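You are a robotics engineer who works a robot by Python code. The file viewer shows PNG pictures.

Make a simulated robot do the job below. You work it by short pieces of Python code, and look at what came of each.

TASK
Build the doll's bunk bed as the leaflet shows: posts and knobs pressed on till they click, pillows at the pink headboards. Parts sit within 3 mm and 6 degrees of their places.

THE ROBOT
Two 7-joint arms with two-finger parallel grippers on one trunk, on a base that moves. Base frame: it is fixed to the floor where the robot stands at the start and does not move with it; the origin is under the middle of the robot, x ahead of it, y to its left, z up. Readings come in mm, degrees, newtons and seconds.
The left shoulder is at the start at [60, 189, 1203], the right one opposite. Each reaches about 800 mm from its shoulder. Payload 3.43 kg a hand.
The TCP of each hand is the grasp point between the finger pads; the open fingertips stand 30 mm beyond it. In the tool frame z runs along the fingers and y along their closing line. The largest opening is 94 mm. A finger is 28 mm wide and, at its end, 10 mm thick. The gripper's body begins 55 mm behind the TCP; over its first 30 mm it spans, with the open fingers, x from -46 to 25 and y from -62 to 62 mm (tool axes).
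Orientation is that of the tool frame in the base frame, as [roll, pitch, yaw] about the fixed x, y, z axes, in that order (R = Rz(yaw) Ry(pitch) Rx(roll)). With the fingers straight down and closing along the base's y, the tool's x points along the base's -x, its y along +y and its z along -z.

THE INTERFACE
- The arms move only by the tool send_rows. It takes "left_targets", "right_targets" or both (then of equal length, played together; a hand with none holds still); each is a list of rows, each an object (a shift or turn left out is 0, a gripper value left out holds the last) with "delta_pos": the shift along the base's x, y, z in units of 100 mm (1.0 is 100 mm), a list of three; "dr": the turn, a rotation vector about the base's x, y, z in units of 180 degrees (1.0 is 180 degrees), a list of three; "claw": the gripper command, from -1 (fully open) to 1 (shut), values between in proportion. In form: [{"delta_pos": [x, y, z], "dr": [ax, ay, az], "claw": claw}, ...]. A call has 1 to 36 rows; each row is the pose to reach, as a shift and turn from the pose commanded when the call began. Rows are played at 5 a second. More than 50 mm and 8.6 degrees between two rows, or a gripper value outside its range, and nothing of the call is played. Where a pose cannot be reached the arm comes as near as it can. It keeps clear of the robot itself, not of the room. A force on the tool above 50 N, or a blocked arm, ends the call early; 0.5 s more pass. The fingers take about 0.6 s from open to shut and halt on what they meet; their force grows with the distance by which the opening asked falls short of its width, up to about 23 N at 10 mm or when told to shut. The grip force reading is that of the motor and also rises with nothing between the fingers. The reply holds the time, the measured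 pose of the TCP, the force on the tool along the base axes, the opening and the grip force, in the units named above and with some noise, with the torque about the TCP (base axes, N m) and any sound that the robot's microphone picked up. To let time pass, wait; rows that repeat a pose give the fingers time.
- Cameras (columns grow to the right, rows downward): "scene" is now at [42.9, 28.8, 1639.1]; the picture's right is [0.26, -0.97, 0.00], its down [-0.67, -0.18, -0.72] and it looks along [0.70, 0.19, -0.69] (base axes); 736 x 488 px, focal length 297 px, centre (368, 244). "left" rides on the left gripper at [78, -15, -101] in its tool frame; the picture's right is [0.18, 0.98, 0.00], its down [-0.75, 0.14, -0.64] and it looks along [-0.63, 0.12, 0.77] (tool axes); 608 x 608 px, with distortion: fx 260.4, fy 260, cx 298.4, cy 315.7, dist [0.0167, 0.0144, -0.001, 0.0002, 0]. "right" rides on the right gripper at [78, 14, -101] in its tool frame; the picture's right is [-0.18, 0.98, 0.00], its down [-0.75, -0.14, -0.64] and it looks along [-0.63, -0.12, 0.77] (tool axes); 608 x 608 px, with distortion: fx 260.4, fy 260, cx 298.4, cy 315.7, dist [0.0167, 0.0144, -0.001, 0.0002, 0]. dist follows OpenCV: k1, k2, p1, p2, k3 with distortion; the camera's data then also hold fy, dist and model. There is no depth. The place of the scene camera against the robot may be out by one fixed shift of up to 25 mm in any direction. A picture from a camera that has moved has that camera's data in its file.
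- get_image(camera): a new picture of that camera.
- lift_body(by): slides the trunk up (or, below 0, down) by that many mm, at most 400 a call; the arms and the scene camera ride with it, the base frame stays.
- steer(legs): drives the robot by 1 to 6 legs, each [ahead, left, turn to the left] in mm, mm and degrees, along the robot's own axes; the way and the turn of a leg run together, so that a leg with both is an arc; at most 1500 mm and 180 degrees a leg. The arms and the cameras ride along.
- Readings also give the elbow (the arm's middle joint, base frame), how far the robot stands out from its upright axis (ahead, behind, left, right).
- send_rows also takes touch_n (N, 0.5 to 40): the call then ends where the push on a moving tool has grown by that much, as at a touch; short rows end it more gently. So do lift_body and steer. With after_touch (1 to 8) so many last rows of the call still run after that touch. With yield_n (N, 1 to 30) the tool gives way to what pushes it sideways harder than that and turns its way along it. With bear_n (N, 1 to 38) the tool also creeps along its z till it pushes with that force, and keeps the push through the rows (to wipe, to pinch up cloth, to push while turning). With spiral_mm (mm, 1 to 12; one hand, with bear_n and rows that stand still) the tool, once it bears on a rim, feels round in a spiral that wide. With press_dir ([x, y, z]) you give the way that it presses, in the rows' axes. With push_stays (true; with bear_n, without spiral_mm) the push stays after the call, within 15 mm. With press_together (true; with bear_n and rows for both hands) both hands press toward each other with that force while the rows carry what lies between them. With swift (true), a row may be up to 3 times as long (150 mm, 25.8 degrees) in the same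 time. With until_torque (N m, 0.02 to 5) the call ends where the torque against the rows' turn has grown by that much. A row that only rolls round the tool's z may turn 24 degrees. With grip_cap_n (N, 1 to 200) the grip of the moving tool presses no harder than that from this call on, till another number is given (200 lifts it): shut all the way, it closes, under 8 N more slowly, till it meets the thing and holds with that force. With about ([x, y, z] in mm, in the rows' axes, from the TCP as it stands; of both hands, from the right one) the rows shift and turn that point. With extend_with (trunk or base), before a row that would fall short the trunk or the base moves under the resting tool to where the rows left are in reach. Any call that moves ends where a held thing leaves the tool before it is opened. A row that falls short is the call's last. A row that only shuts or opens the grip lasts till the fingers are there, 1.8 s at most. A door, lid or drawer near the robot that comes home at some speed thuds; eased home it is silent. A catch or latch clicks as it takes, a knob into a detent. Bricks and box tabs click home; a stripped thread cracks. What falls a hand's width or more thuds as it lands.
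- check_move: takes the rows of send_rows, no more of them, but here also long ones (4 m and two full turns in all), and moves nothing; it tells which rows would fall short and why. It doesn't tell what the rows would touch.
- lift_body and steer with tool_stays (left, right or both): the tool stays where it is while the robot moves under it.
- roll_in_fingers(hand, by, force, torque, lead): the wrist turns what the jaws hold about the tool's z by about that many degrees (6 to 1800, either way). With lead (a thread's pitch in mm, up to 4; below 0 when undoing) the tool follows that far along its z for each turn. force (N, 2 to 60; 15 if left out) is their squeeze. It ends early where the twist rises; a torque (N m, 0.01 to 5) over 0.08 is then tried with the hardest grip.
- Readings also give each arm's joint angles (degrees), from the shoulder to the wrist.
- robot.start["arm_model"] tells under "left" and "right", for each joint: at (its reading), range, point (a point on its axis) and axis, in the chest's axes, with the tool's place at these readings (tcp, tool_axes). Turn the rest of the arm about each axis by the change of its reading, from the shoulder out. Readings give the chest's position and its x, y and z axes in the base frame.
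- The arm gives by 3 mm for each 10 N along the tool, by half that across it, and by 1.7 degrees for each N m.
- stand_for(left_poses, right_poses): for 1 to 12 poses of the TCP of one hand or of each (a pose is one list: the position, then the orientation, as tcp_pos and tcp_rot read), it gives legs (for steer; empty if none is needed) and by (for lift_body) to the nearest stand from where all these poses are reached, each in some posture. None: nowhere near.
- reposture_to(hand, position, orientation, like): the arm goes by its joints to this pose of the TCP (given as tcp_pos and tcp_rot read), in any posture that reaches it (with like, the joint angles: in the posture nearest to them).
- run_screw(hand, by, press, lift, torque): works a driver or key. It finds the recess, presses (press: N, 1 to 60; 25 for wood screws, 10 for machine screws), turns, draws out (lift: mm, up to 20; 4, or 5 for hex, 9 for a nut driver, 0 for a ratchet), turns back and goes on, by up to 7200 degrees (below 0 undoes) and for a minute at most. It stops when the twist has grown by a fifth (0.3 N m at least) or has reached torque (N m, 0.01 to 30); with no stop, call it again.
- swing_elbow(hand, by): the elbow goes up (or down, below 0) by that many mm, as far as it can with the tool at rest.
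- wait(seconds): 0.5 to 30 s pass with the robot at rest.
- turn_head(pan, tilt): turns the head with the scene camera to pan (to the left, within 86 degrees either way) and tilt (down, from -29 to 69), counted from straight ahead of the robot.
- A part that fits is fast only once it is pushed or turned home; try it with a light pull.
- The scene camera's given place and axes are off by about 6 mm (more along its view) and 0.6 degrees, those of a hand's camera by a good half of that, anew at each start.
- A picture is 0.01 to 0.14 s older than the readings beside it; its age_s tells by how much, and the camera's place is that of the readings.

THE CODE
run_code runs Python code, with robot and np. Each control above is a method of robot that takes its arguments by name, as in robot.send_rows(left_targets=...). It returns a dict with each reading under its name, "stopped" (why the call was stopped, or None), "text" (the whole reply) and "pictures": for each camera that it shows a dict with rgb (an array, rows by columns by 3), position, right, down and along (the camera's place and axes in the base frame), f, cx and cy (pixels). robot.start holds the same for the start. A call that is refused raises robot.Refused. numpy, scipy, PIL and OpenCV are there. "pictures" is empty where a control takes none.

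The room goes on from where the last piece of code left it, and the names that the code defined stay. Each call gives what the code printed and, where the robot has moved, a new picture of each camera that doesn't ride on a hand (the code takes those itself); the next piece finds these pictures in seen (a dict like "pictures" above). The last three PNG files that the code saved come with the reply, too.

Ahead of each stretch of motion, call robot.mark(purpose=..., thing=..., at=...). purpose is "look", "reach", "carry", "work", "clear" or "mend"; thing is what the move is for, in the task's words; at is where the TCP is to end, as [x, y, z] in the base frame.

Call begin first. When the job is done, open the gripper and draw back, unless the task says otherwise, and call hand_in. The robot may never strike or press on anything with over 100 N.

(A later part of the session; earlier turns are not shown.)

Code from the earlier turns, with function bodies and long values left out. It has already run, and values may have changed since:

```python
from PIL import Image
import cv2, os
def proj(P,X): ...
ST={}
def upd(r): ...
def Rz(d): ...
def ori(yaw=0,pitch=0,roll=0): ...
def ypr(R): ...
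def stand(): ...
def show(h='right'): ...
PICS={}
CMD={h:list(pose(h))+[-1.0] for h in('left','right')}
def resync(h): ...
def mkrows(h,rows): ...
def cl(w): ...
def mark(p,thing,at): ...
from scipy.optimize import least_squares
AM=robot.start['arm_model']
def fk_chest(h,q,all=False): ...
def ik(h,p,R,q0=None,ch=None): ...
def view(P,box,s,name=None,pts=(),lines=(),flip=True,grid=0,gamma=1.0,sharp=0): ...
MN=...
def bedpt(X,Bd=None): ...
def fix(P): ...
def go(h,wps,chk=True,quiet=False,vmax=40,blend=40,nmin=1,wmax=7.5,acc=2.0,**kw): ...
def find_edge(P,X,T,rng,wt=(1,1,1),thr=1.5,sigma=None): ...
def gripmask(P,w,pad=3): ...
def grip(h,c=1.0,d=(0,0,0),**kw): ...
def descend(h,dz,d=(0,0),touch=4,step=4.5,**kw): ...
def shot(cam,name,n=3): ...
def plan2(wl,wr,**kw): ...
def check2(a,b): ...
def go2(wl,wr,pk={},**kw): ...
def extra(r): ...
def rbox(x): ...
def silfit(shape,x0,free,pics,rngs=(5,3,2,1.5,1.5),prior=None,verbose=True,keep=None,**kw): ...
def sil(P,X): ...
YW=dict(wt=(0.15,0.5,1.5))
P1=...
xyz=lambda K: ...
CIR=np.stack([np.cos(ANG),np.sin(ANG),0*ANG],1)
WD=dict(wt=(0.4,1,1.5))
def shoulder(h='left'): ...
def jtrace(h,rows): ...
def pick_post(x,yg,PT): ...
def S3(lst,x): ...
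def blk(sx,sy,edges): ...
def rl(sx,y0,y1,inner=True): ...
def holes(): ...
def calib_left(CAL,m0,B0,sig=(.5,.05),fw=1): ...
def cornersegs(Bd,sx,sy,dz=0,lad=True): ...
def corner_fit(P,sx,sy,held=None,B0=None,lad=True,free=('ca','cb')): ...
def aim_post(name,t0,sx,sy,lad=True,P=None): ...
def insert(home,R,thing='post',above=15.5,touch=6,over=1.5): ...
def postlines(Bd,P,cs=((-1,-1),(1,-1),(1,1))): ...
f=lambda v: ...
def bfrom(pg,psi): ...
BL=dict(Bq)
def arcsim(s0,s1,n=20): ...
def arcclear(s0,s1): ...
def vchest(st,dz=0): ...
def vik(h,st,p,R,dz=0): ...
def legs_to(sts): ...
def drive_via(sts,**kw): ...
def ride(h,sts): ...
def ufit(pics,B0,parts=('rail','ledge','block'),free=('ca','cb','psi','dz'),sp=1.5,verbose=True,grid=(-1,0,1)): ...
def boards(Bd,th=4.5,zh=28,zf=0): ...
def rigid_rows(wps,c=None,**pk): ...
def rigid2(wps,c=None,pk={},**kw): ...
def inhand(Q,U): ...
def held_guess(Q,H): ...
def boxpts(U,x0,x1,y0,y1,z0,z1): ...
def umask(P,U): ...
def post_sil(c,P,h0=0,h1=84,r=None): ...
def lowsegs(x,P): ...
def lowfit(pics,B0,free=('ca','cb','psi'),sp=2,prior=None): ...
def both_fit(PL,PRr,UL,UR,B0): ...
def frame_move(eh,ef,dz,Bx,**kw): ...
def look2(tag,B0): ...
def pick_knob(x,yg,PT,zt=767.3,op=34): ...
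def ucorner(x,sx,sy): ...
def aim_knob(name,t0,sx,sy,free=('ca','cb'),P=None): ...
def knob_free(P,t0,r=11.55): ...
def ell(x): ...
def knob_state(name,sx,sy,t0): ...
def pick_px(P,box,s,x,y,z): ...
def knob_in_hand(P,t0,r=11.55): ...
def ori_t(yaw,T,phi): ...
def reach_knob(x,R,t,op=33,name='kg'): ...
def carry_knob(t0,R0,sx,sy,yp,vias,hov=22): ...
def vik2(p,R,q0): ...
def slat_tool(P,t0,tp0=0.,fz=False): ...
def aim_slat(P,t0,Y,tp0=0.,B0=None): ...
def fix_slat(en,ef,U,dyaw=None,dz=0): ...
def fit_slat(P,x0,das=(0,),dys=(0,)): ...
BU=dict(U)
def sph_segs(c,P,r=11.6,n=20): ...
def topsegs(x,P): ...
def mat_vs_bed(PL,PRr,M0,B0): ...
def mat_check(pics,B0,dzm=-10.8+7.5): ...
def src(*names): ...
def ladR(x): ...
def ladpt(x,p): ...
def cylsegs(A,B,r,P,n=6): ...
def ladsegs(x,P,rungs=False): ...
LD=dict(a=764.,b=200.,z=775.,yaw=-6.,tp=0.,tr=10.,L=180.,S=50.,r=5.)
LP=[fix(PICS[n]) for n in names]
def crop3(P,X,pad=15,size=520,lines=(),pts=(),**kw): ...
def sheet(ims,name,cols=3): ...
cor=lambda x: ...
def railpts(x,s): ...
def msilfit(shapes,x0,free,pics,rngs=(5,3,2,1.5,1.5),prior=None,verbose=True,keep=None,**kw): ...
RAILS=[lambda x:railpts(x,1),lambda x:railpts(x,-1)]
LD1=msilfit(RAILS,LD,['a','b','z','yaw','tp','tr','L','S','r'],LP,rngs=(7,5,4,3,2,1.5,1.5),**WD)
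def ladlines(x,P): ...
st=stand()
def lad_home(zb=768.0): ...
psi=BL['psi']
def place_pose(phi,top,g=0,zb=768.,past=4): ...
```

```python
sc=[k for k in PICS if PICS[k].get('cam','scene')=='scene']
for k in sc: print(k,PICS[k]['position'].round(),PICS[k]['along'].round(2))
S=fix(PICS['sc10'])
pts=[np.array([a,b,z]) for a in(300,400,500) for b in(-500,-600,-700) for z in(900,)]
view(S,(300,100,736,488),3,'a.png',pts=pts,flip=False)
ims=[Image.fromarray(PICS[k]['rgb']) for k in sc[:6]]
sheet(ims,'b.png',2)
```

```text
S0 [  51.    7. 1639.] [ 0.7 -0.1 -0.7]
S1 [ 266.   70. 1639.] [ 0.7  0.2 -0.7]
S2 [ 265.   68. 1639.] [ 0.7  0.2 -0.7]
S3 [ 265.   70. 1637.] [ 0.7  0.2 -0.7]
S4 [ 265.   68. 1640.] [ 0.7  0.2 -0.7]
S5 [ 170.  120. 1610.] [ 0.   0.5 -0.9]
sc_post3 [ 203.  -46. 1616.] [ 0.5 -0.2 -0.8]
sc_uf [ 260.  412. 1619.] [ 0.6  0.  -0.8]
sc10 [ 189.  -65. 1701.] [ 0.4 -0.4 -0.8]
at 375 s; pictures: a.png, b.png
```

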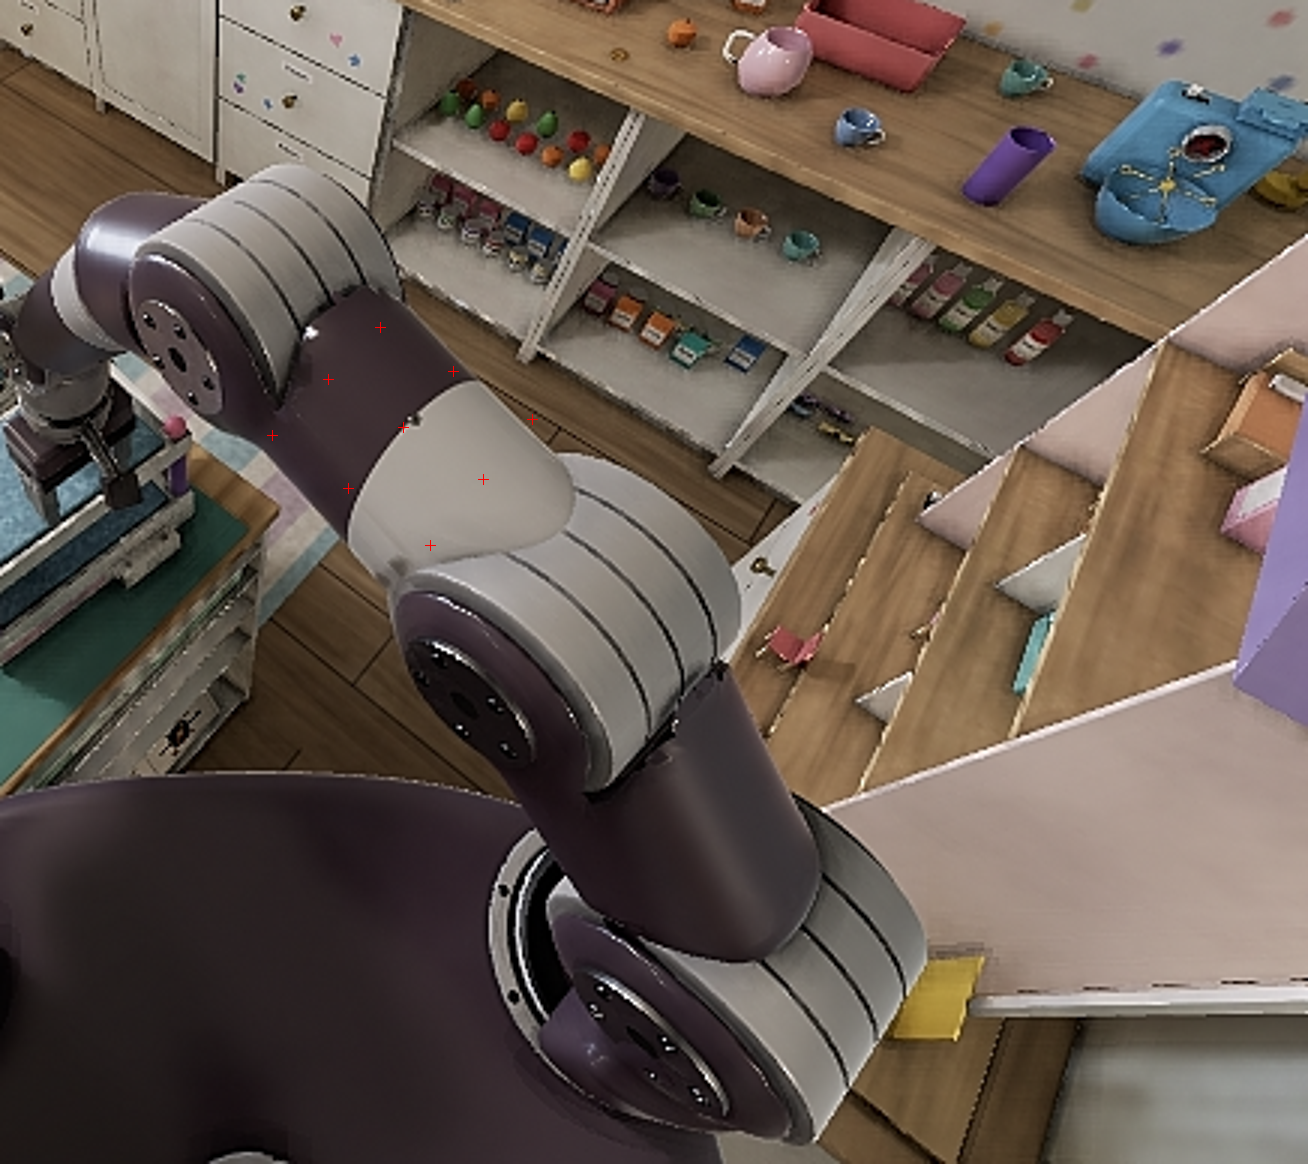

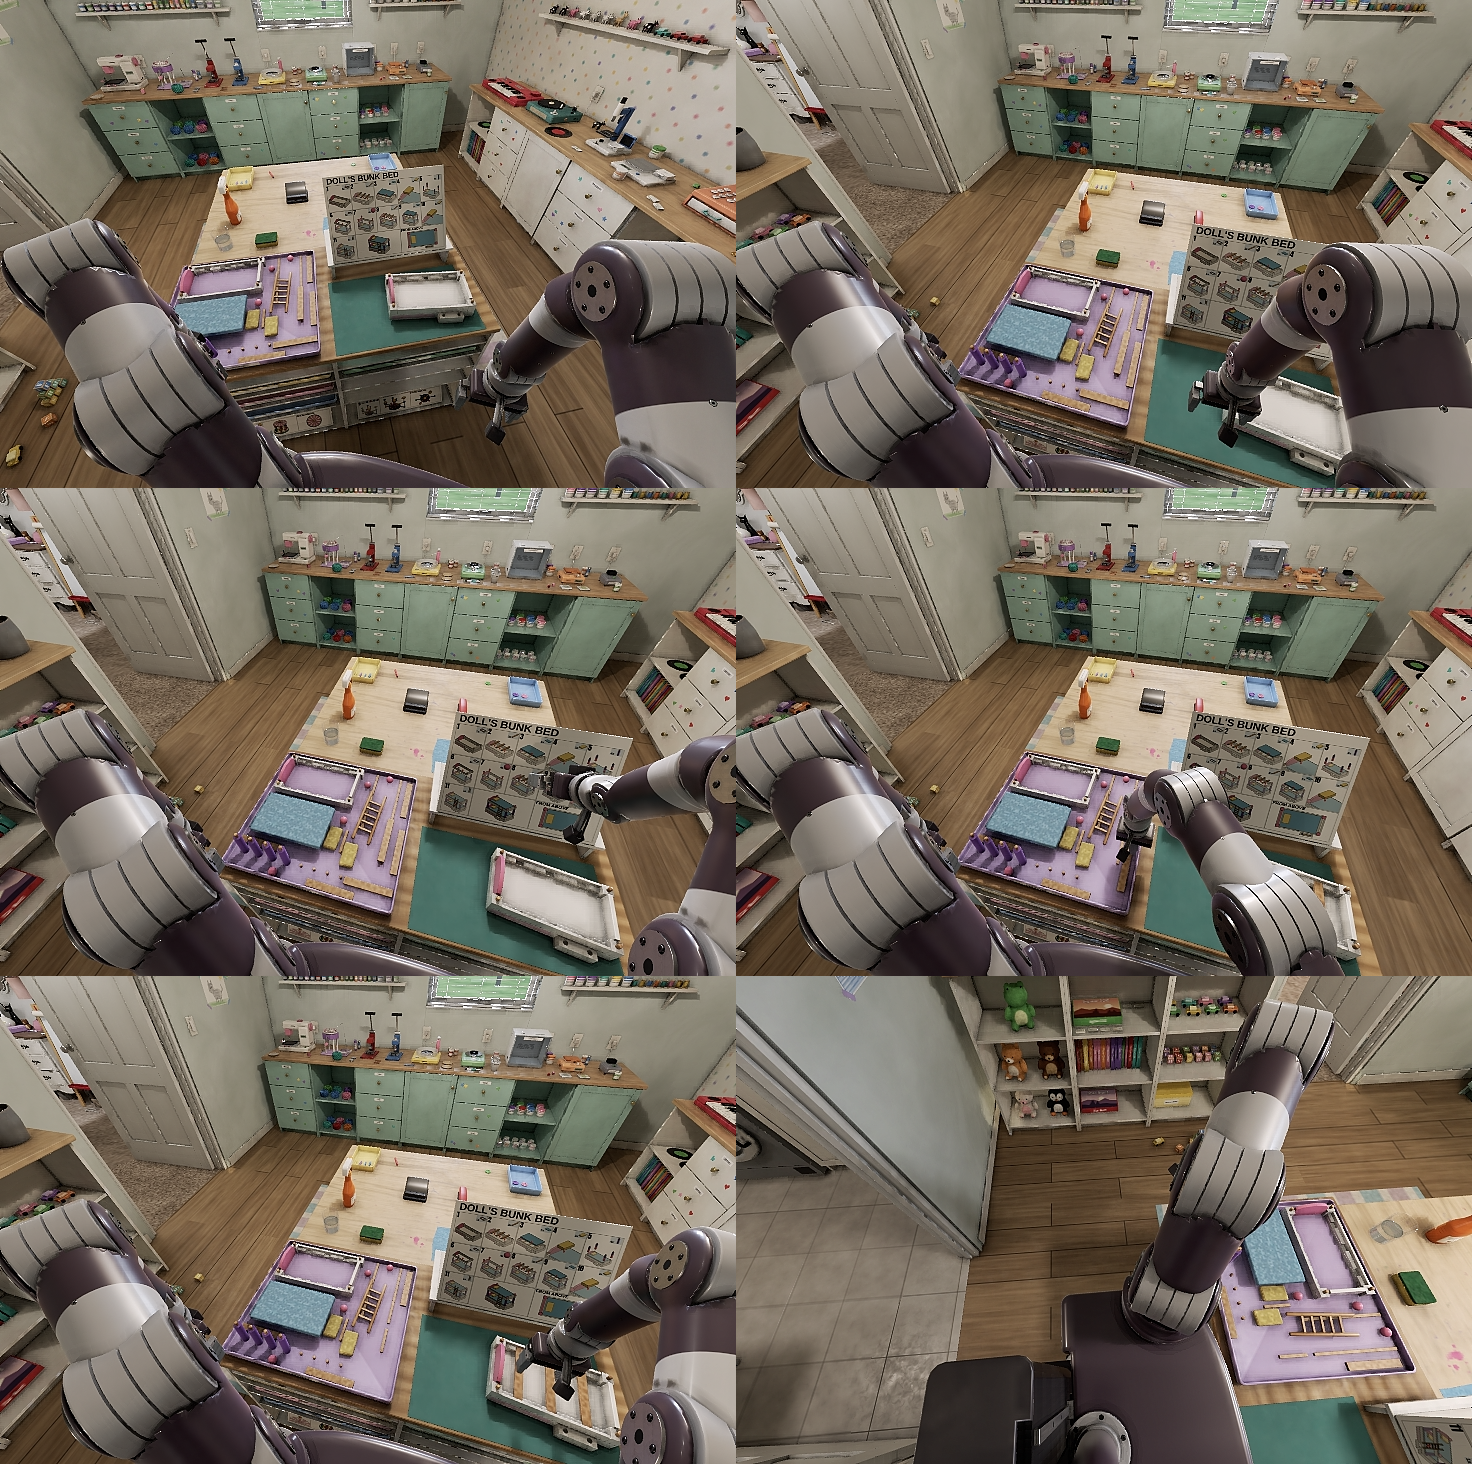

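```python
DZ=-190.; up=np.array([0,0,-DZ])
def lad_place(phi=75,skew=-9,g=87,zb=768.):
    R=ori(psi+skew,phi); c=bedpt([-86.04,-60.68,zb+g],BL); return c-R[:,2]*24,R
pL,RL_=lad_place(); print(pL)
ch=vchest(stand(),DZ)
qL,e=ik('left',pL,RL_,[-45,50,30,90,80,-75,-8],ch); print(qL,e)
def links(h,q,ch):
    p,R,pts=fk_chest(h,q,True); return np.array([ch[0]+ch[1]@x for x in pts[1:]+[p]])
def segd(A,B):
    a=np.vstack([np.linspace(A[i],A[i+1],12) for i in range(len(A)-1)]); b=np.vstack([np.linspace(B[i],B[i+1],12) for i in range(len(B)-1)])
    return np.linalg.norm(a[:,None]-b[None],axis=2).min()
print(links('left',qL,ch))
for pr,yaw,pit in[((495,-525,853),20,15),((470,-545,853),20,15),((450,-560,853),25,15),((430,-545,853),25,10),((460,-560,853),15,25)]:
    R=ori(yaw,pit); q,e=ik('right',np.array(pr,float),R,None,ch); cam=np.array(pr)+R@[78,14,-101]
    t=R.T@(bedpt([-86,-60.7,790],BL)-cam)
    print(pr,q,round(e,1),'gap',segd(links('left',qL,ch),links('right',q,ch)).round(),'cam',cam,'dist',np.linalg.norm(t).round(),'t',t)
    rowsL=[(np.array([640,60,1100.]),ori(0),-1),(np.array([560,60,1150.]),ori(5,0),-1),(np.array([700,70,1150.]),ori(5,50),-1),(np.array([560,-200,1120.]),ori(-10,70),-1),(pL+up,RL_,-1)]
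    rowsR=[(np.array(pr)+up,R,-1)]*5
    print(check2(rowsL,rowsR))
```

```text
[ 523.6 -339.6  861.2]
[-44.7  48.6  34.6  95.2  77.3 -74.7  -1.5] 4.8062090774425975e-05
[[ 349.6   37.2 1095. ]
 [ 343.7  -82.  1199.7]
 [ 335.4 -243.5 1183.9]
 [ 333.6 -280.4 1098.3]
 [ 333.2 -285.3  914.3]
 [ 398.2 -303.8  896.2]
 [ 523.6 -339.6  861.2]]
(495, -525, 853) [ -7.1  51.7  16.9  66.6  20.9  39.3 -76.7] 0.0 gap 154.0 cam [ 394.8 -546.6  930.4] dist 288.0 t [-167.1  136.8  190.1]
left hand would fall short: row 3, 4, 5 (row 3: joint 2 at its end (1 is at the shoulder); short by 72.0 mm and 29.0 degrees; the last pose is in reach with the trunk moved by -50.0 mm; with extend_with the robot looks for a place from which the rows are in reach)
(470, -545, 853) [ -3.5  50.4  18.   67.6  21.6  39.4 -81. ] 0.0 gap 168.0 cam [ 369.8 -566.6  930.4] dist 315.0 t [-196.4  147.   197.9]
left hand would fall short: row 3, 4, 5 (row 3: joint 2 at its end (1 is at the shoulder); short by 72.0 mm and 29.0 degrees; the last pose is in reach with the trunk moved by -50.0 mm; with extend_with the robot looks for a place from which the rows are in reach)
(450, -560, 853) [ -0.4  50.7  17.8  67.2  21.8  41.7 -88.8] 0.0 gap 178.0 cam [ 352.1 -590.2  930.4] dist 342.0 t [-233.   139.4  207.8]
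left hand would fall short: row 3, 4, 5 (row 3: joint 2 at its end (1 is at the shoulder); short by 72.0 mm and 29.0 degrees; the last pose is in reach with the trunk moved by -50.0 mm; with extend_with the robot looks for a place from which the rows are in reach)
(430, -545, 853) [ -1.9  47.   18.3  73.9  15.3  38.4 -83.2] 0.0 gap 177.0 cam [ 338.6 -572.2  938.9] dist 341.0 t [-253.4  117.4  195.9]
left hand would fall short: row 3, 4, 5 (row 3: joint 2 at its end (1 is at the shoulder); short by 72.0 mm and 29.0 degrees; the last pose is in reach with the trunk moved by -50.0 mm; with extend_with the robot looks for a place from which the rows are in reach)
(460, -560, 853) [  1.8  43.8  31.5  62.3  38.7  37.7 -95.2] 0.0 gap 187.0 cam [ 346.9 -575.8  911.6] dist 327.0 t [-176.8  170.5  216.6]
left hand would fall short: row 3, 4, 5 (row 3: joint 2 at its end (1 is at the shoulder); short by 72.0 mm and 29.0 degrees; the last pose is in reach with the trunk moved by -50.0 mm; with extend_with the robot looks for a place from which the rows are in reach)
at 375 s; pictures: scene
```

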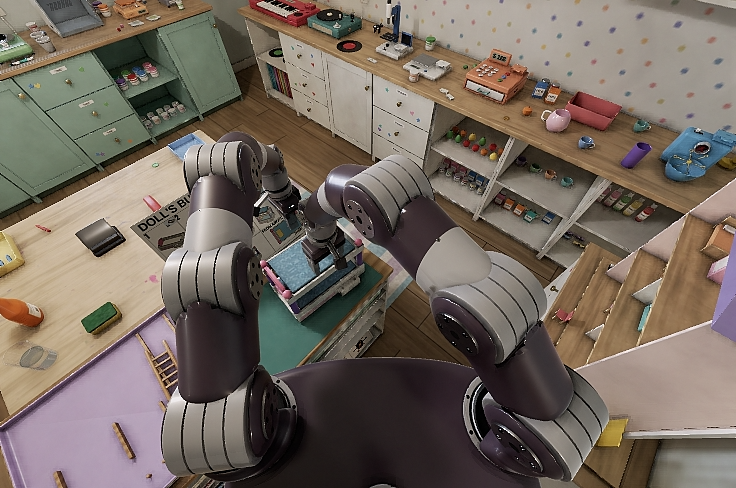

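```python
DZ=-170.; up=np.array([0,0,-DZ]); ch=vchest(stand(),DZ); sh=ch[0]+ch[1]@np.array(AM['left']['point'][1]); print(sh)
def wpose(bear,r,zw,az,pit,yaw=None):
    """pose from the wrist's place (polar about the shoulder), the hand's azimuth and pitch"""
    w=np.array([sh[0]+r*np.cos(np.radians(bear)),sh[1]+r*np.sin(np.radians(bear)),zw]); R=ori_t(az if yaw is None else yaw,pit,az)
    return w+205*R[:,2],R
def lad_pick(g=87,pit=-15,x=None):
    x=x or LD1; R=ori(x['yaw'],pit); c=ladpt(x,[-90+g,0,0]); 
    tipz=766.5+14*np.sin(np.radians(abs(pit)))   # middle of the tip
    zc=ladpt(x,[-90+g,-25,0])[2]
    d=R[:,2]; tip=np.array([c[0],c[1],zc])+d*((tipz-zc)/d[2]); return tip-30*d,R
pk,Rk=lad_pick(); print(pk)
pL,RL_=lad_place()
W=[(pk,Rk),(pk+[0,0,50],Rk),wpose(20,430,1080,20,10,yaw=0),wpose(19,390,1100,19,45,yaw=10),wpose(14,345,1120,16,62),wpose(-10,310,1150,20,70),wpose(-40,305,1150,8,73),wpose(-70,310,1145,-8,75),wpose(-97,315,1135,-16,75),(pL+[-35,4,170],RL_),(pL+[-35,4,60],RL_),(pL+[0,0,34],RL_),(pL,RL_)]
q=np.array([69,46,28,75,0,31,-27.])
for p,R in W:
    q,e=ik('left',p,R,q,ch); print(p,ypr(R),q.round(),round(e,1))
```

```text
[ 349.6   37.2 1115. ]
[769.5 197.8 799.1]
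[769.5 197.8 799.1] [ -5.5 -15.    0. ] [ 66.  61.  19.  61.  -7.  53. -19.] 0.0
[769.5 197.8 849.1] [ -5.5 -15.    0. ] [ 66.  58.  10.  71.  -7.  55. -19.] 0.0
[787.1 196.5 878.1] [-0.3  9.4  3.5] [ 68.  40.  18.  89.   0.  22. -20.] 0.0
[855.4 211.4 955. ] [ 6.4 44.3  8.9] [ 67.  29.  25.  96.  -0. -16.  -9.] 0.0
[ 858.3  170.6 1023.8] [16. 62. -0.] [ 62.  19.  29. 105.   3. -35.  -1.] 0.0
[ 835.9   49.3 1079.9] [20. 70.  0.] [ 38.  12.  26. 116.  39. -48. -18.] 0.0
[ 777.3 -131.5 1090.1] [ 8. 73. -0.] [  8.  12.  25. 117.  58. -57. -23.] 0.0
[ 651.7 -281.6 1091.9] [-8. 75.  0.] [-22.  13.  24. 117.  71. -65. -25.] 0.0
[ 501.5 -330.  1081.9] [-16.  75.   0.] [-49.  16.  24. 116.  88. -73. -25.] 0.0
[ 488.6 -335.6 1031.2] [-15.9  75.    0. ] [-51.  24.  28. 112.  88. -74. -18.] 0.0
[ 488.6 -335.6  921.2] [-15.9  75.    0. ] [-51.  41.  34. 101.  84. -75.  -4.] 0.0
[ 523.6 -339.6  895.2] [-15.9  75.    0. ] [-45.  46.  34.  97.  78. -75.  -2.] 0.0
[ 523.6 -339.6  861.2] [-15.9  75.    0. ] [-45.  52.  35.  92.  77. -75.  -0.] 0.0
at 375 s; pictures: none, as the robot has not moved
```

```python
pk,Rk=lad_pick(pit=-10); pL,RL_=lad_place(phi=80); print(pk,pL)
qL,e=ik('left',pL,RL_,[-45,50,30,90,80,-75,-8],ch); LL=links('left',qL,ch); print(qL)
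def fakecam(h,p,R,w):
    P=dict(PICS['m2R8' if h=='right' else 'm2L8']); t,M=MN[h]; P['position']=p+R@t; C=R@M; P['right'],P['down'],P['along']=C.T; P['tcpc']=(p,R); P['rgb']=np.zeros((608,608,3),np.uint8)
    return gripmask(P,w)
ROI=np.array([bedpt([X,Y,z],BL) for X in(-100,-75) for Y in(-98,-60,-25) for z in(783,800,830)])
res=[]
for a in(440,470,500):
  for b in(-520,-545):
    for z in(830,860):
      for yaw in(0,15,30,50,65):
        for T,phi in((15,20),(25,10),(25,30),(35,20),(35,45)):
            p=np.array([a,b,z],float); R=ori_t(yaw,T,phi); P=fakecam('right',p,R,66)
            uv=proj(P,ROI)
            if uv.min()<15 or uv.max()>592: continue
            if P['mask'][uv[:,1].astype(int),uv[:,0].astype(int)].any(): continue
            q,e=ik('right',p,R,None,ch)
            if e>.1 or q[5]>47: continue
            gap=segd(LL,links('right',q,ch))
            c=bedpt([-86,-60,790],BL); J=np.array([proj(P,c+Rz(psi)@d)-proj(P,c) for d in np.eye(3)])
            res.append((round(np.linalg.norm(J[0]),2),round(np.linalg.norm(J[1]),2),a,b,z,yaw,T,phi,round(gap),q.round(),proj(P,c).round()))
res.sort(key=lambda t:-t[0])
for r in [r for r in res if r[8]>=165][:12]: print(r)
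print()
for r in [r for r in res if r[8]>=178][:6]: print(r)
```

```text
[766.7 198.  798.5] [ 523.2 -339.5  859.2]
[-45.4  56.   35.1  89.4  77.6 -80.2   0.5]
(np.float64(1.49), np.float64(0.93), 500, -545, 860, 15, 35, 20, 180, array([   1.,   48.,   38.,   51.,   52.,   43., -103.]), array([514., 221.]))
(np.float64(1.39), np.float64(0.96), 500, -520, 860, 15, 35, 20, 175, array([  -1.,   42.,   45.,   51.,   54.,   41., -104.]), array([487., 223.]))
(np.float64(1.31), np.float64(0.86), 500, -545, 860, 15, 25, 30, 168, array([ -2.,  57.,  18.,  58.,  35.,  46., -86.]), array([498., 243.]))
(np.float64(1.27), np.float64(1.14), 470, -520, 860, 0, 35, 20, 187, array([  2.,  37.,  48.,  56.,  57.,  40., -95.]), array([483., 197.]))
(np.float64(1.25), np.float64(0.9), 500, -520, 860, 15, 25, 30, 165, array([ -4.,  52.,  24.,  61.,  37.,  43., -87.]), array([473., 245.]))
(np.float64(1.16), np.float64(1.07), 470, -520, 860, 0, 25, 30, 177, array([ -1.,  47.,  27.,  66.,  39.,  41., -77.]), array([479., 225.]))
(np.float64(1.15), np.float64(0.83), 470, -545, 860, 15, 35, 20, 191, array([   4.,   42.,   43.,   53.,   54.,   43., -108.]), array([484., 241.]))
(np.float64(1.13), np.float64(1.05), 440, -545, 830, 0, 35, 20, 196, array([   7.,   62.,    4.,   87., -114.,  -37.,   67.]), array([508., 238.]))
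(np.float64(1.1), np.float64(1.01), 440, -545, 860, 0, 35, 20, 199, array([   7.,   58.,    4.,   89., -116.,  -38.,   71.]), array([490., 212.]))
(np.float64(1.02), np.float64(0.96), 440, -545, 860, 0, 25, 30, 193, array([  3.,  47.,  27.,  67.,  38.,  42., -81.]), array([489., 241.]))
(np.float64(0.99), np.float64(1.0), 440, -520, 860, 0, 35, 20, 196, array([   5.,   55.,    4.,   95., -110.,  -36.,   65.]), array([464., 221.]))
(np.float64(0.69), np.float64(0.41), 440, -520, 860, 65, 35, 45, 192, array([   5.,   60.,    5.,   78., -134.,  -52.,   27.]), array([320., 304.]))

(np.float64(1.49), np.float64(0.93), 500, -545, 860, 15, 35, 20, 180, array([   1.,   48.,   38.,   51.,   52.,   43., -103.]), array([514., 221.]))
(np.float64(1.27), np.float64(1.14), 470, -520, 860, 0, 35, 20, 187, array([  2.,  37.,  48.,  56.,  57.,  40., -95.]), array([483., 197.]))
(np.float64(1.15), np.float64(0.83), 470, -545, 860, 15, 35, 20, 191, array([   4.,   42.,   43.,   53.,   54.,   43., -108.]), array([484., 241.]))
(np.float64(1.13), np.float64(1.05), 440, -545, 830, 0, 35, 20, 196, array([   7.,   62.,    4.,   87., -114.,  -37.,   67.]), array([508., 238.]))
(np.float64(1.1), np.float64(1.01), 440, -545, 860, 0, 35, 20, 199, array([   7.,   58.,    4.,   89., -116.,  -38.,   71.]), array([490., 212.]))
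(np.float64(1.02), np.float64(0.96), 440, -545, 860, 0, 25, 30, 193, array([  3.,  47.,  27.,  67.,  38.,  42., -81.]), array([489., 241.]))
at 375 s; pictures: none, as the robot has not moved
```

```python
pR=np.array([485.,-520,860]); RR_=ori_t(8,33,20)
q,e=ik('right',pR,RR_,None,ch); print(q,e,segd(LL,links('right',q,ch)))
pp=np.array([626.8,230.4,799.7]); Rp=ori(-90.5)
pq=bedpt([0,85,975],BU); Rq=ori(psi-90)
W1=[(pp+[0,0,55],Rp),(pp,Rp),(pp+[0,0,60],Rp),(np.array([680,120,1000.]),ori(-92)),(np.array([690,-60,1025.]),ori(-95)),(pq+[0,0,45],Rq),(pq,Rq),(pq+[0,0,50],Rq),(np.array([720,20,1010.]),ori(-50)),(pk+[0,0,60],Rk),(pk,Rk)]
W2=[(pk+[0,0,50],Rk),wpose(20,430,1080,20,10,yaw=0),wpose(19,390,1100,19,45,yaw=10),wpose(14,345,1115,16,64),wpose(-10,310,1135,20,74),wpose(-40,305,1135,8,78),wpose(-70,310,1130,-8,80),wpose(-97,315,1115,-16,80),(pL+[-35,4,170],RL_),(pL+[-35,4,60],RL_),(pL+[0,0,34],RL_),(pL,RL_)]
for n,Wx in(('pillow',W1),('all',W1[:2]+W1[-2:]+W2)):
    rowsL=[(p+up,R,-1) for p,R in Wx]; rowsR=[(pR+up,RR_,CMD['right'][2])]*len(rowsL)
    print(n,check2(rowsL,rowsR))
q=np.array([83,29,39,97,0,14,-125.])
for p,R in W1+W2:
    q,e=ik('left',p,R,q,ch); print(p,ypr(R),q.round(),round(e,1))
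```

```text
[ -0.4  40.   44.7  55.1  52.8  39.3 -97.5] 0.0009135291146360146 179.1827208069945
pillow every row is in reach
all left hand would fall short: row 8, 9, 10, 11, 12, 13, 14, 15, 16 (row 8: joint 3 at its end (1 is at the shoulder); short by 52.0 mm and 14.0 degrees; another posture of the arm reaches the last pose; with extend_with the robot looks for a place from which the rows are in reach)
[626.8 230.4 854.7] [-90.5  -0.    0. ] [  83.   24.   37.  100.    0.   18. -126.] 0.0
[626.8 230.4 799.7] [-90.5  -0.    0. ] [  83.   33.   40.   95.    0.   12. -126.] 0.0
[626.8 230.4 859.7] [-90.5  -0.    0. ] [  83.   23.   37.  101.    0.   19. -126.] 0.0
[ 680.  120. 1000.] [-92.  -0.   0.] [  62.    7.   26.  105.    0.   41. -106.] 0.0
[ 690.  -60. 1025.] [-95.  -0.   0.] [ 32.   8.  24. 102.   0.  47. -79.] 0.0
[ 649. -212. 1020.] [-96.9  -0.    0. ] [  8.  15.  22.  95.   0.  49. -57.] 0.0
[ 649. -212.  975.] [-96.9  -0.    0. ] [  8.  18.  25.  95.   0.  42. -57.] 0.0
[ 649. -212. 1025.] [-96.9  -0.    0. ] [  8.  14.  21.  94.   0.  50. -57.] 0.0
[ 720.   20. 1010.] [-50.  -0.   0.] [ 46.  12.  24.  99.   0.  46. -47.] 0.0
[766.7 198.  858.5] [ -5.5 -10.   -0. ] [ 67.  48.  20.  71.  -5.  49. -21.] 0.0
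[766.7 198.  798.5] [ -5.5 -10.   -0. ] [ 67.  57.  21.  67.  -6.  44. -20.] 0.0
[766.7 198.  848.5] [ -5.5 -10.   -0. ] [ 67.  50.  20.  71.  -5.  48. -21.] 0.0
[787.1 196.5 878.1] [-0.3  9.4  3.5] [ 68.  36.  27.  83.   0.  24. -20.] 0.0
[855.4 211.4 955. ] [ 6.4 44.3  8.9] [ 67.  24.  35.  90.  -0. -13.  -9.] 0.0
[ 861.4  171.5 1025.1] [16. 64. -0.] [ 62.  13.  40.  98.   3. -35.  -2.] 0.0
[ 840.    50.8 1078.5] [20. 74. -0.] [ 38.   7.  38. 108.  38. -51. -17.] 0.0
[ 781.8 -130.9 1092.4] [ 8. 78. -0.] [  8.   7.  38. 110.  56. -62. -22.] 0.0
[ 655.5 -282.2 1094.4] [-8. 80. -0.] [-22.   8.  37. 109.  69. -69. -24.] 0.0
[ 505.2 -331.1 1079.4] [-16.  80.   0.] [-49.  12.  37. 107.  86. -77. -24.] 0.0
[ 488.2 -335.5 1029.2] [-15.9  80.    0. ] [-52.  20.  40. 103.  87. -79. -17.] 0.0
[ 488.2 -335.5  919.2] [-15.9  80.    0. ] [-52.  39.  45.  90.  85. -79.  -6.] 0.0
[ 523.2 -339.5  893.2] [-15.9  80.    0. ] [-45.  44.  46.  86.  78. -79.  -4.] 0.0
[ 523.2 -339.5  859.2] [-15.9  80.    0. ] [-45.  50.  46.  81.  78. -80.  -2.] 0.0
at 375 s; pictures: scene
```

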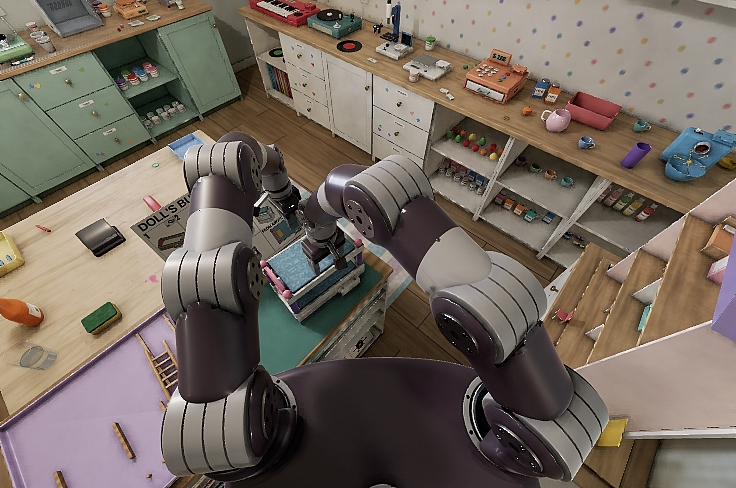

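```python
def chkL(Wx,withR=True):
    rowsL=[(p+up,R,-1) for p,R in Wx]
    kw=dict(left_targets=mkrows('left',rowsL))
    if withR: kw['right_targets']=mkrows('right',[(pR+up,RR_,CMD['right'][2])]*len(rowsL))
    return robot.check_move(**kw)['text'][:260]
pre=[(np.array([720,20,1010.]),ori(-50)),(pk+[0,0,60],Rk)]
for r,zw in((430,1080),(390,1050),(350,1050),(350,1000),(450,1000)):
    for bear in(20,):
        Wx=pre+[wpose(bear,r,zw,bear,t) for t in(0,10,20,30,40,50,60,70,80,90)]
        print(r,zw,chkL(Wx))
```

```text
430 1080 left hand would fall short: row 10, 11, 12 (row 10: joint 3 at its end (1 is at the shoulder); short by 35.0 mm and 11.0 degrees; another posture of the arm reaches the last pose; with extend_with the robot looks for a place from which the rows are in reach)
390 1050 left hand would fall short: row 8, 9, 10, 11, 12 (row 8: joint 3 at its end (1 is at the shoulder); short by 8.0 mm and 3.0 degrees; another posture of the arm reaches the last pose; with extend_with the robot looks for a place from which the rows are in reach
350 1050 left hand would fall short: row 8, 9, 10, 11, 12 (row 8: joint 3 at its end (1 is at the shoulder); short by 34.0 mm and 11.0 degrees; another posture of the arm reaches the last pose; with extend_with the robot looks for a place from which the rows are in rea
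350 1000 left hand would fall short: row 7, 8, 9, 10, 11, 12 (row 7: joint 3 at its end (1 is at the shoulder); short by 21.0 mm and 7.0 degrees; another posture of the arm reaches the last pose; with extend_with the robot looks for a place from which the rows are in r
450 1000 left hand would fall short: row 10, 11, 12 (row 10: joint 4, 5 at its end (1 is at the shoulder); short by 18.0 mm and 5.0 degrees; another posture of the arm reaches the last pose; with extend_with the robot looks for a place from which the rows are in reach)
at 375 s; pictures: scene
```

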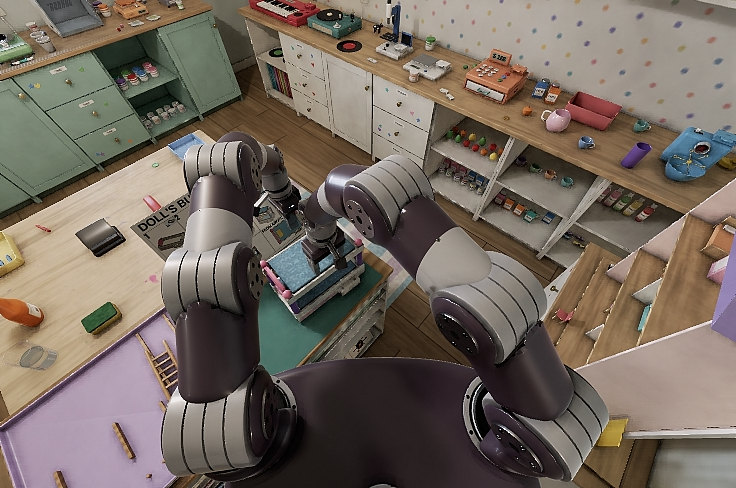

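```python
ph=np.array([626.8,230.4,1028.])
wl=[(np.array([712,-130,1030.]),ori(-95),cl(30)),(np.array([690,60,1030.]),ori(-93),cl(60)),(ph,Rp,cl(76))]
wr=[(np.array([520,-420,1032.]),ori_t(0,15,20)),(pR+up,RR_)]
a,b=plan2(wl,wr); print(check2(a,b)); jtrace('left',a); jtrace('right',b)
mark('reach','pillow',pp)
r=go2(wl,wr)
```

```text
every row is in reach
J6 14.0 48.0 J5 4.0 J7 -126.0 -58.0 J1 8.0 83.0 err 0.0 n 16
J6 27.0 37.0 J5 56.0 J7 -102.0 -3.0 J1 -39.0 -0.0 err 0.0 n 16
left t 378.4 pos [ 621.7  231.1 1027.1] ypr [-90.5  -0.3  -0.6] w 78.8 gf 0.0 F [-0.1  0.6  0.8] T [13.  5. 20.] J [83.0, 29.6, 26.4, 108.5, -2.2, 15.9, -123.2] stop None
right t 378.4 pos [ 491.2 -522.  1031.9] ypr [ 6.  33.1  7.1] w 66.0 gf 0.1 F [0.9 0.  0.6] T [  0. -22.   0.] J [-0.4, 45.5, 32.3, 64.9, 57.4, 37.5, -103.0] stop None
at 378 s; pictures: scene
```

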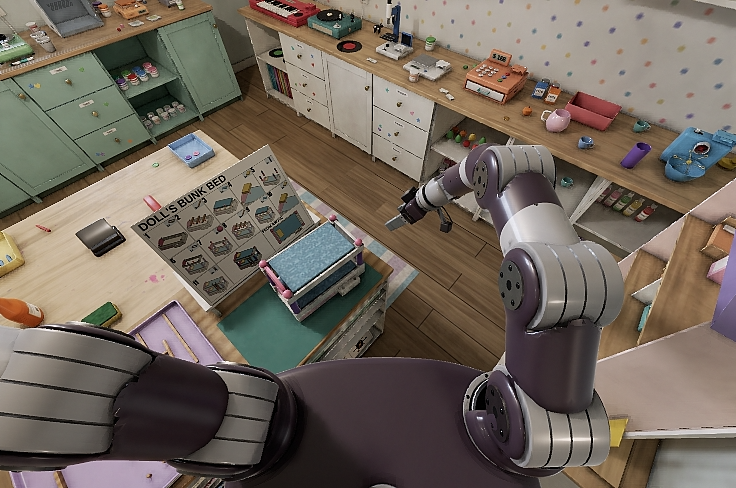

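```python
print(stand(),shoulder())
mark('reach','pillow',pp)
r=upd(robot.lift_body(by=-170)); extra(r); print(r['stopped'],stand(),shoulder())
print('cmd before',CMD['left'][0],CMD['right'][0])
for h in CMD: show(h); resync(h)
P=shot('left','p2h'); Q=shot('right','p2R')
Pn=silfit(rbox,dict(P1),['a','b','yaw','z'],[P],prior=dict(z=.5),**YW)
LD2=msilfit(RAILS,LD1,['a','b','yaw'],[P],rngs=(4,3,2,1.5),**WD)
view(P,(0,0,608,608),1.6,'a.png',lines=[sil(P,rbox(Pn))]+ladlines(LD2,P))
view(Q,(0,0,608,608),1.6,'b.png',lines=[np.array([A,B]) for A,B in S3(holes(),BL)])
```

```text
[167.2 -40.5 -48.4] [ 349.2   38.7 1286.3]
None [167.2 -40.5 -48.4] [ 347.5   37.7 1118.1]
cmd before [ 626.8  230.4 1028. ] [ 485. -520. 1030.]
left t 381.6 pos [620.5 230.3 858.9] ypr [-90.5  -0.2  -0.8] w 75.6 gf 0.0 F [ 1.  -0.2 -0.2] T [ -9.   4. -10.] J [83.0, 29.5, 26.8, 108.3, -2.6, 15.8, -122.8] stop None
right t 381.6 pos [ 489.3 -521.6  860.8] ypr [ 6.  33.1  7.1] w 66.0 gf 0.0 F [-0.8 -0.4 -0.5] T [  9. -27.  10.] J [-0.4, 45.5, 32.7, 64.6, 57.5, 37.4, -103.0] stop None
p2h tcp [620.5 230.4 858.5] [-90.5  -0.3  -0.8] cmd diff [-0.   0.1 -0.4]
p2R tcp [ 489.4 -521.8  861.4] [ 6.  33.1  7.2] cmd diff [ 0.1 -0.2  0.6]
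{'a': 627.61, 'b': 227.76, 'yaw': -0.65, 'z': 771.33} n 194 med 0.25
{'a': 764.08, 'b': 196.87, 'yaw': -5.68} n 402 med 0.25 [0.2, 0.1]
at 382 s; pictures: scene, a.png, b.png
```

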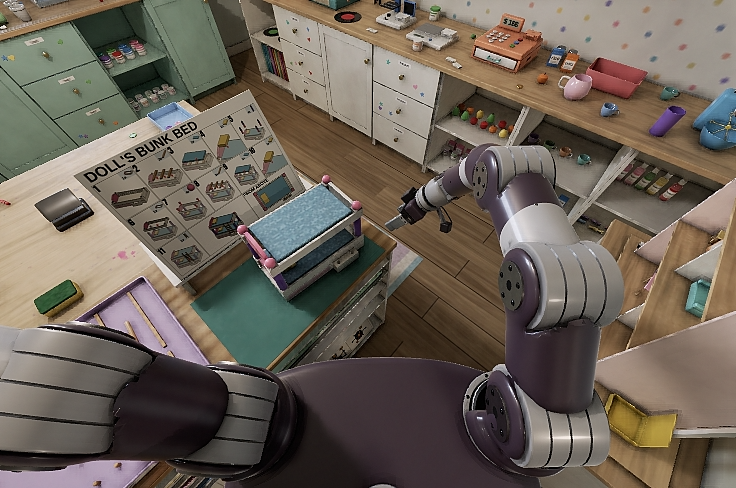

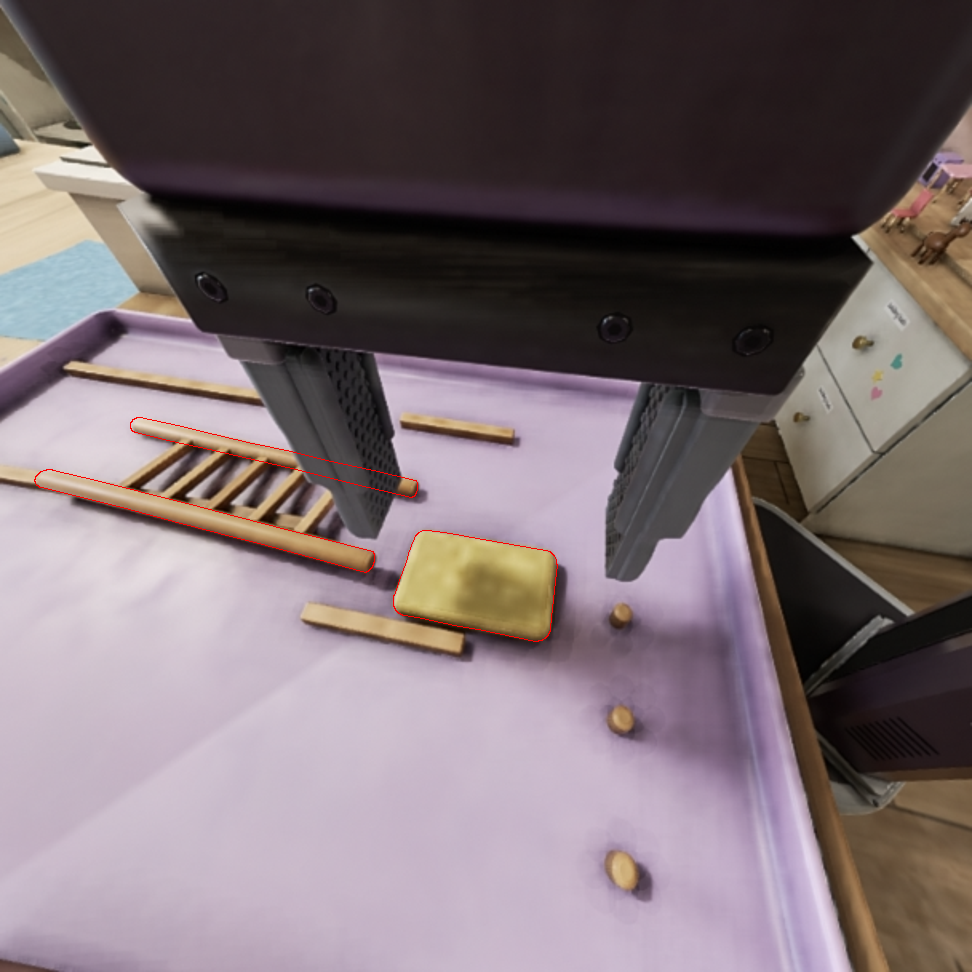

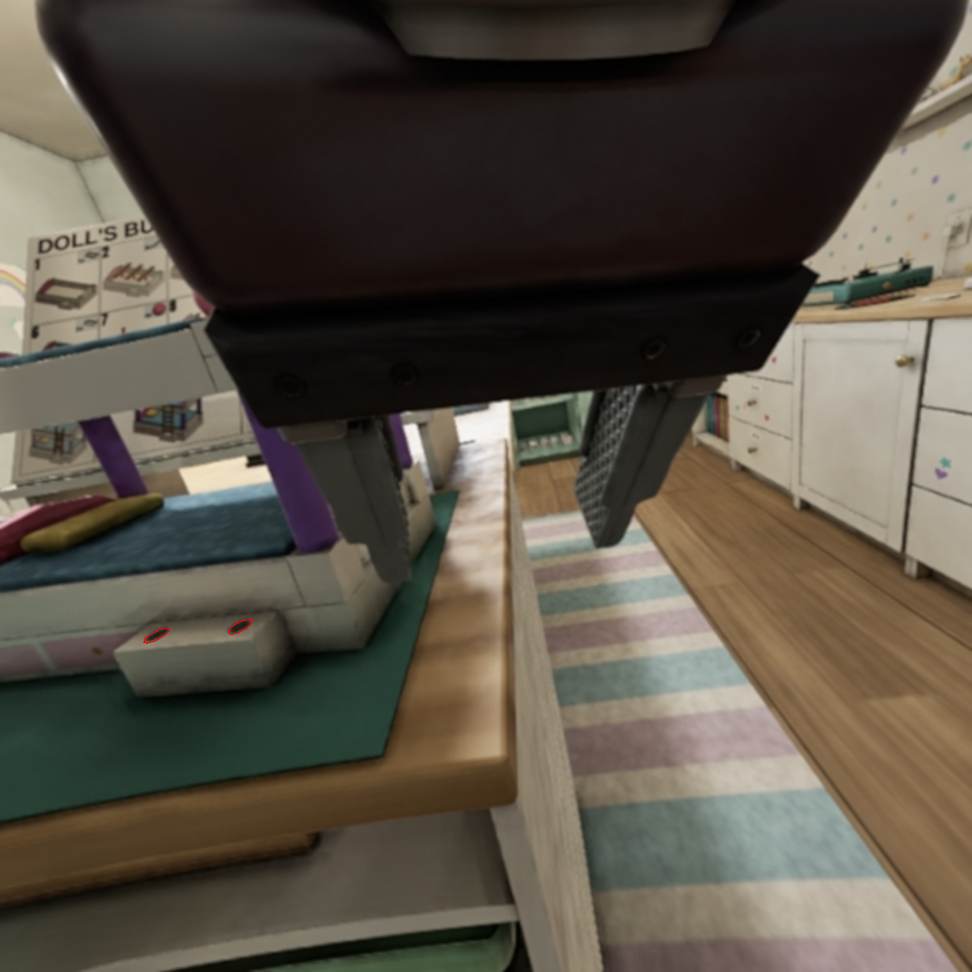

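```python
print(ladpt(LD2,[-90,25,0]))
pp=np.array([626.6,227.8,799.8]); Rp=ori(-90.6)
mark('reach','pillow',pp)
r=go('left',[(pp+[0,0,19],Rp)],vmax=20)
P=shot('left','p2g')
Pn=silfit(rbox,dict(Pn),['a','b','yaw','z'],[P],prior=dict(z=.5),**YW)
LD3=msilfit(RAILS,LD2,['a','b','yaw'],[P],rngs=(3,2,1.5),**WD); print(ladpt(LD3,[-90,25,0]))
p,R=P['tcpc']; w=ST['left_gripper_width']
tips=[[p+R@np.array([x,s*(w/2+y),30+dz]) for x,y in[(-14,0),(14,0),(14,10),(-14,10),(-14,0)]] for s in(1,-1) for dz in(0,13)]
print([np.round(t[0],1) for t in tips],[np.round(t[2],1) for t in tips])
view(P,(120,200,470,450),3.4,'a.png',lines=[sil(P,rbox(Pn))]+tips)
```

```text
[677.  230.3 778.3]
left t 382.8 pos [628.3 228.1 816.7] ypr [-90.5  -0.1   0.1] w 75.6 gf 0.1 F [-0.8 -0.1  0. ] T [-26. -54. -10.] J [82.5, 36.1, 28.9, 104.3, 0.2, 10.4, -125.0] stop None
p2g tcp [628.5 228.4 816.7] [-90.5  -0.1   0.1] cmd diff [ 1.9  0.6 -2.1]
{'a': 629.28, 'b': 228.77, 'yaw': -0.7, 'z': 771.08} n 201 med 0.37
{'a': 765.77, 'b': 197.8, 'yaw': -5.73} n 349 med 0.24 [0.3, 0.1]
[678.7 231.3 778.3]
[array([666.2, 214.1, 786.7]), array([666.2, 214.1, 773.7]), array([590.6, 214.8, 786.6]), array([590.6, 214.8, 773.6])] [array([676.5, 242. , 786.8]), array([676.5, 242. , 773.8]), array([580.9, 242.9, 786.6]), array([580.9, 242.9, 773.6])]
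at 383 s; pictures: scene, a.png
```

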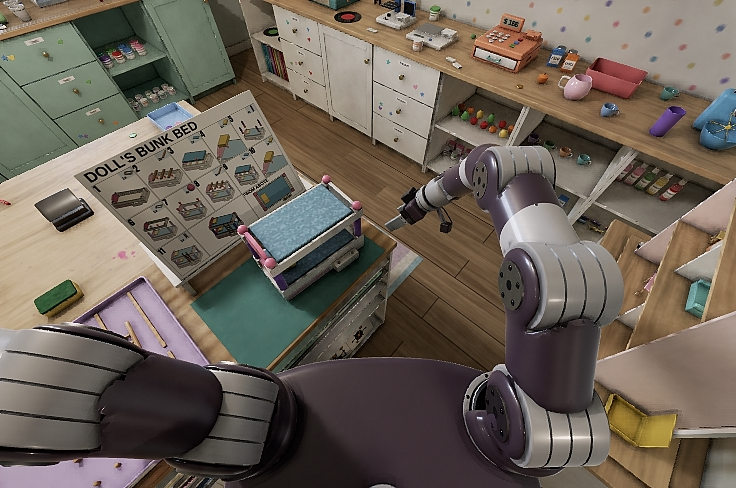

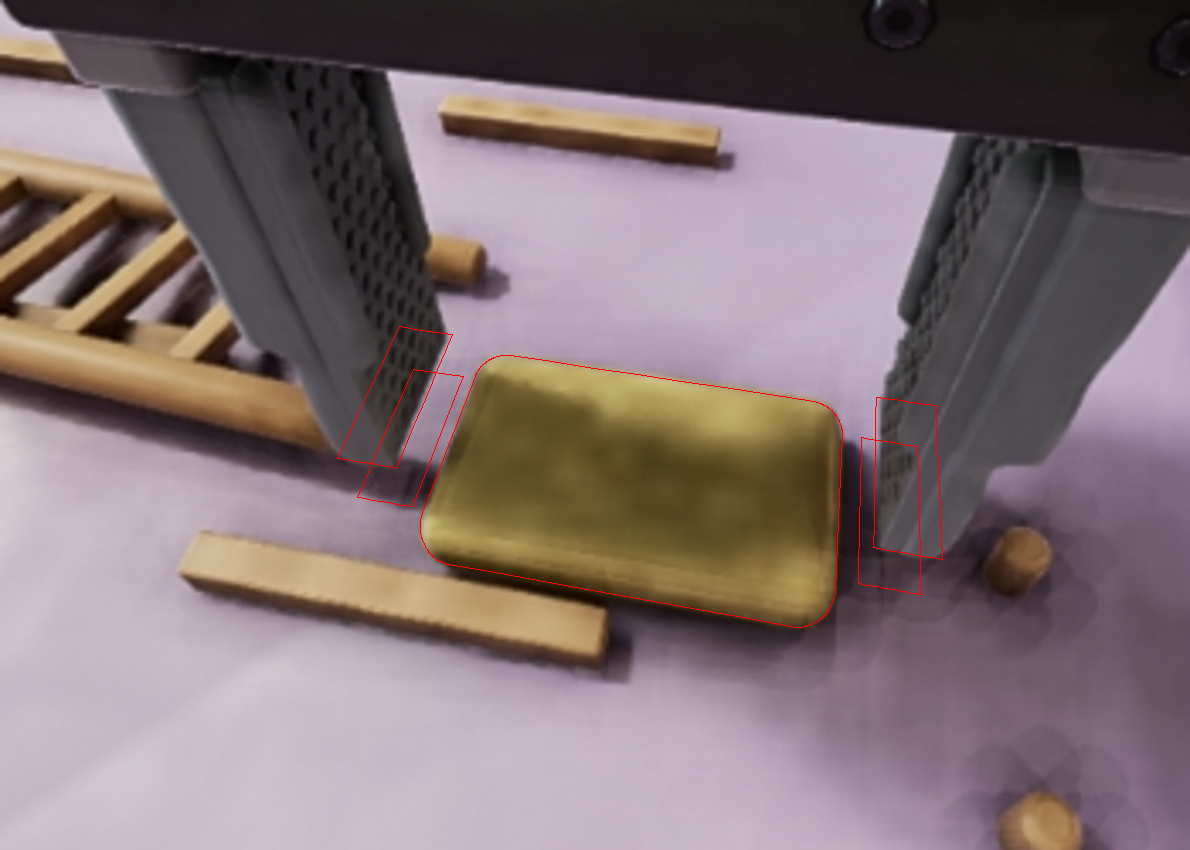

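```python
mark('reach','pillow',[628.5,228.6,799.8])
r=descend('left',16.8,touch=3)
if not r['stopped']:
    r=grip('left',1.0,grip_cap_n=12)
P=shot('left','p2i')
Pn=silfit(rbox,dict(Pn),['a','b','yaw','z'],[P],prior=dict(z=.5),**YW)
LD3=msilfit(RAILS,LD3,['a','b','yaw'],[P],rngs=(3,2,1.5),**WD)
view(P,(60,200,470,450),3,'a.png',lines=[sil(P,rbox(Pn))]+ladlines(LD3,P))
```

```text
left t 384.0 pos [626.9 227.5 800.1] ypr [-90.5  -0.1   0.2] w 75.6 gf 0.0 F [ 0.4  0.  -0.1] T [ -5.  13. -10.] J [82.4, 38.8, 29.8, 102.5, 0.2, 8.6, -124.9] stop None
left t 384.6 pos [626.5 227.4 800.2] ypr [-90.5  -0.2   0. ] w 69.4 gf 7.7 F [ 0.5  0.4 -0.8] T [18. -9. 30.] J [82.4, 38.8, 29.8, 102.5, -0.3, 8.7, -124.4] stop None
p2i tcp [627.  228.  800.1] [-90.5  -0.2   0. ] cmd diff [ 0.4  0.2 -1.9]
{'a': 627.78, 'b': 229.97, 'yaw': -0.74, 'z': 773.66} n 131 med 0.12
{'a': 764.27, 'b': 197.52, 'yaw': -5.79} n 313 med 0.24 [0.3, 0.1]
at 385 s; pictures: scene, a.png
```

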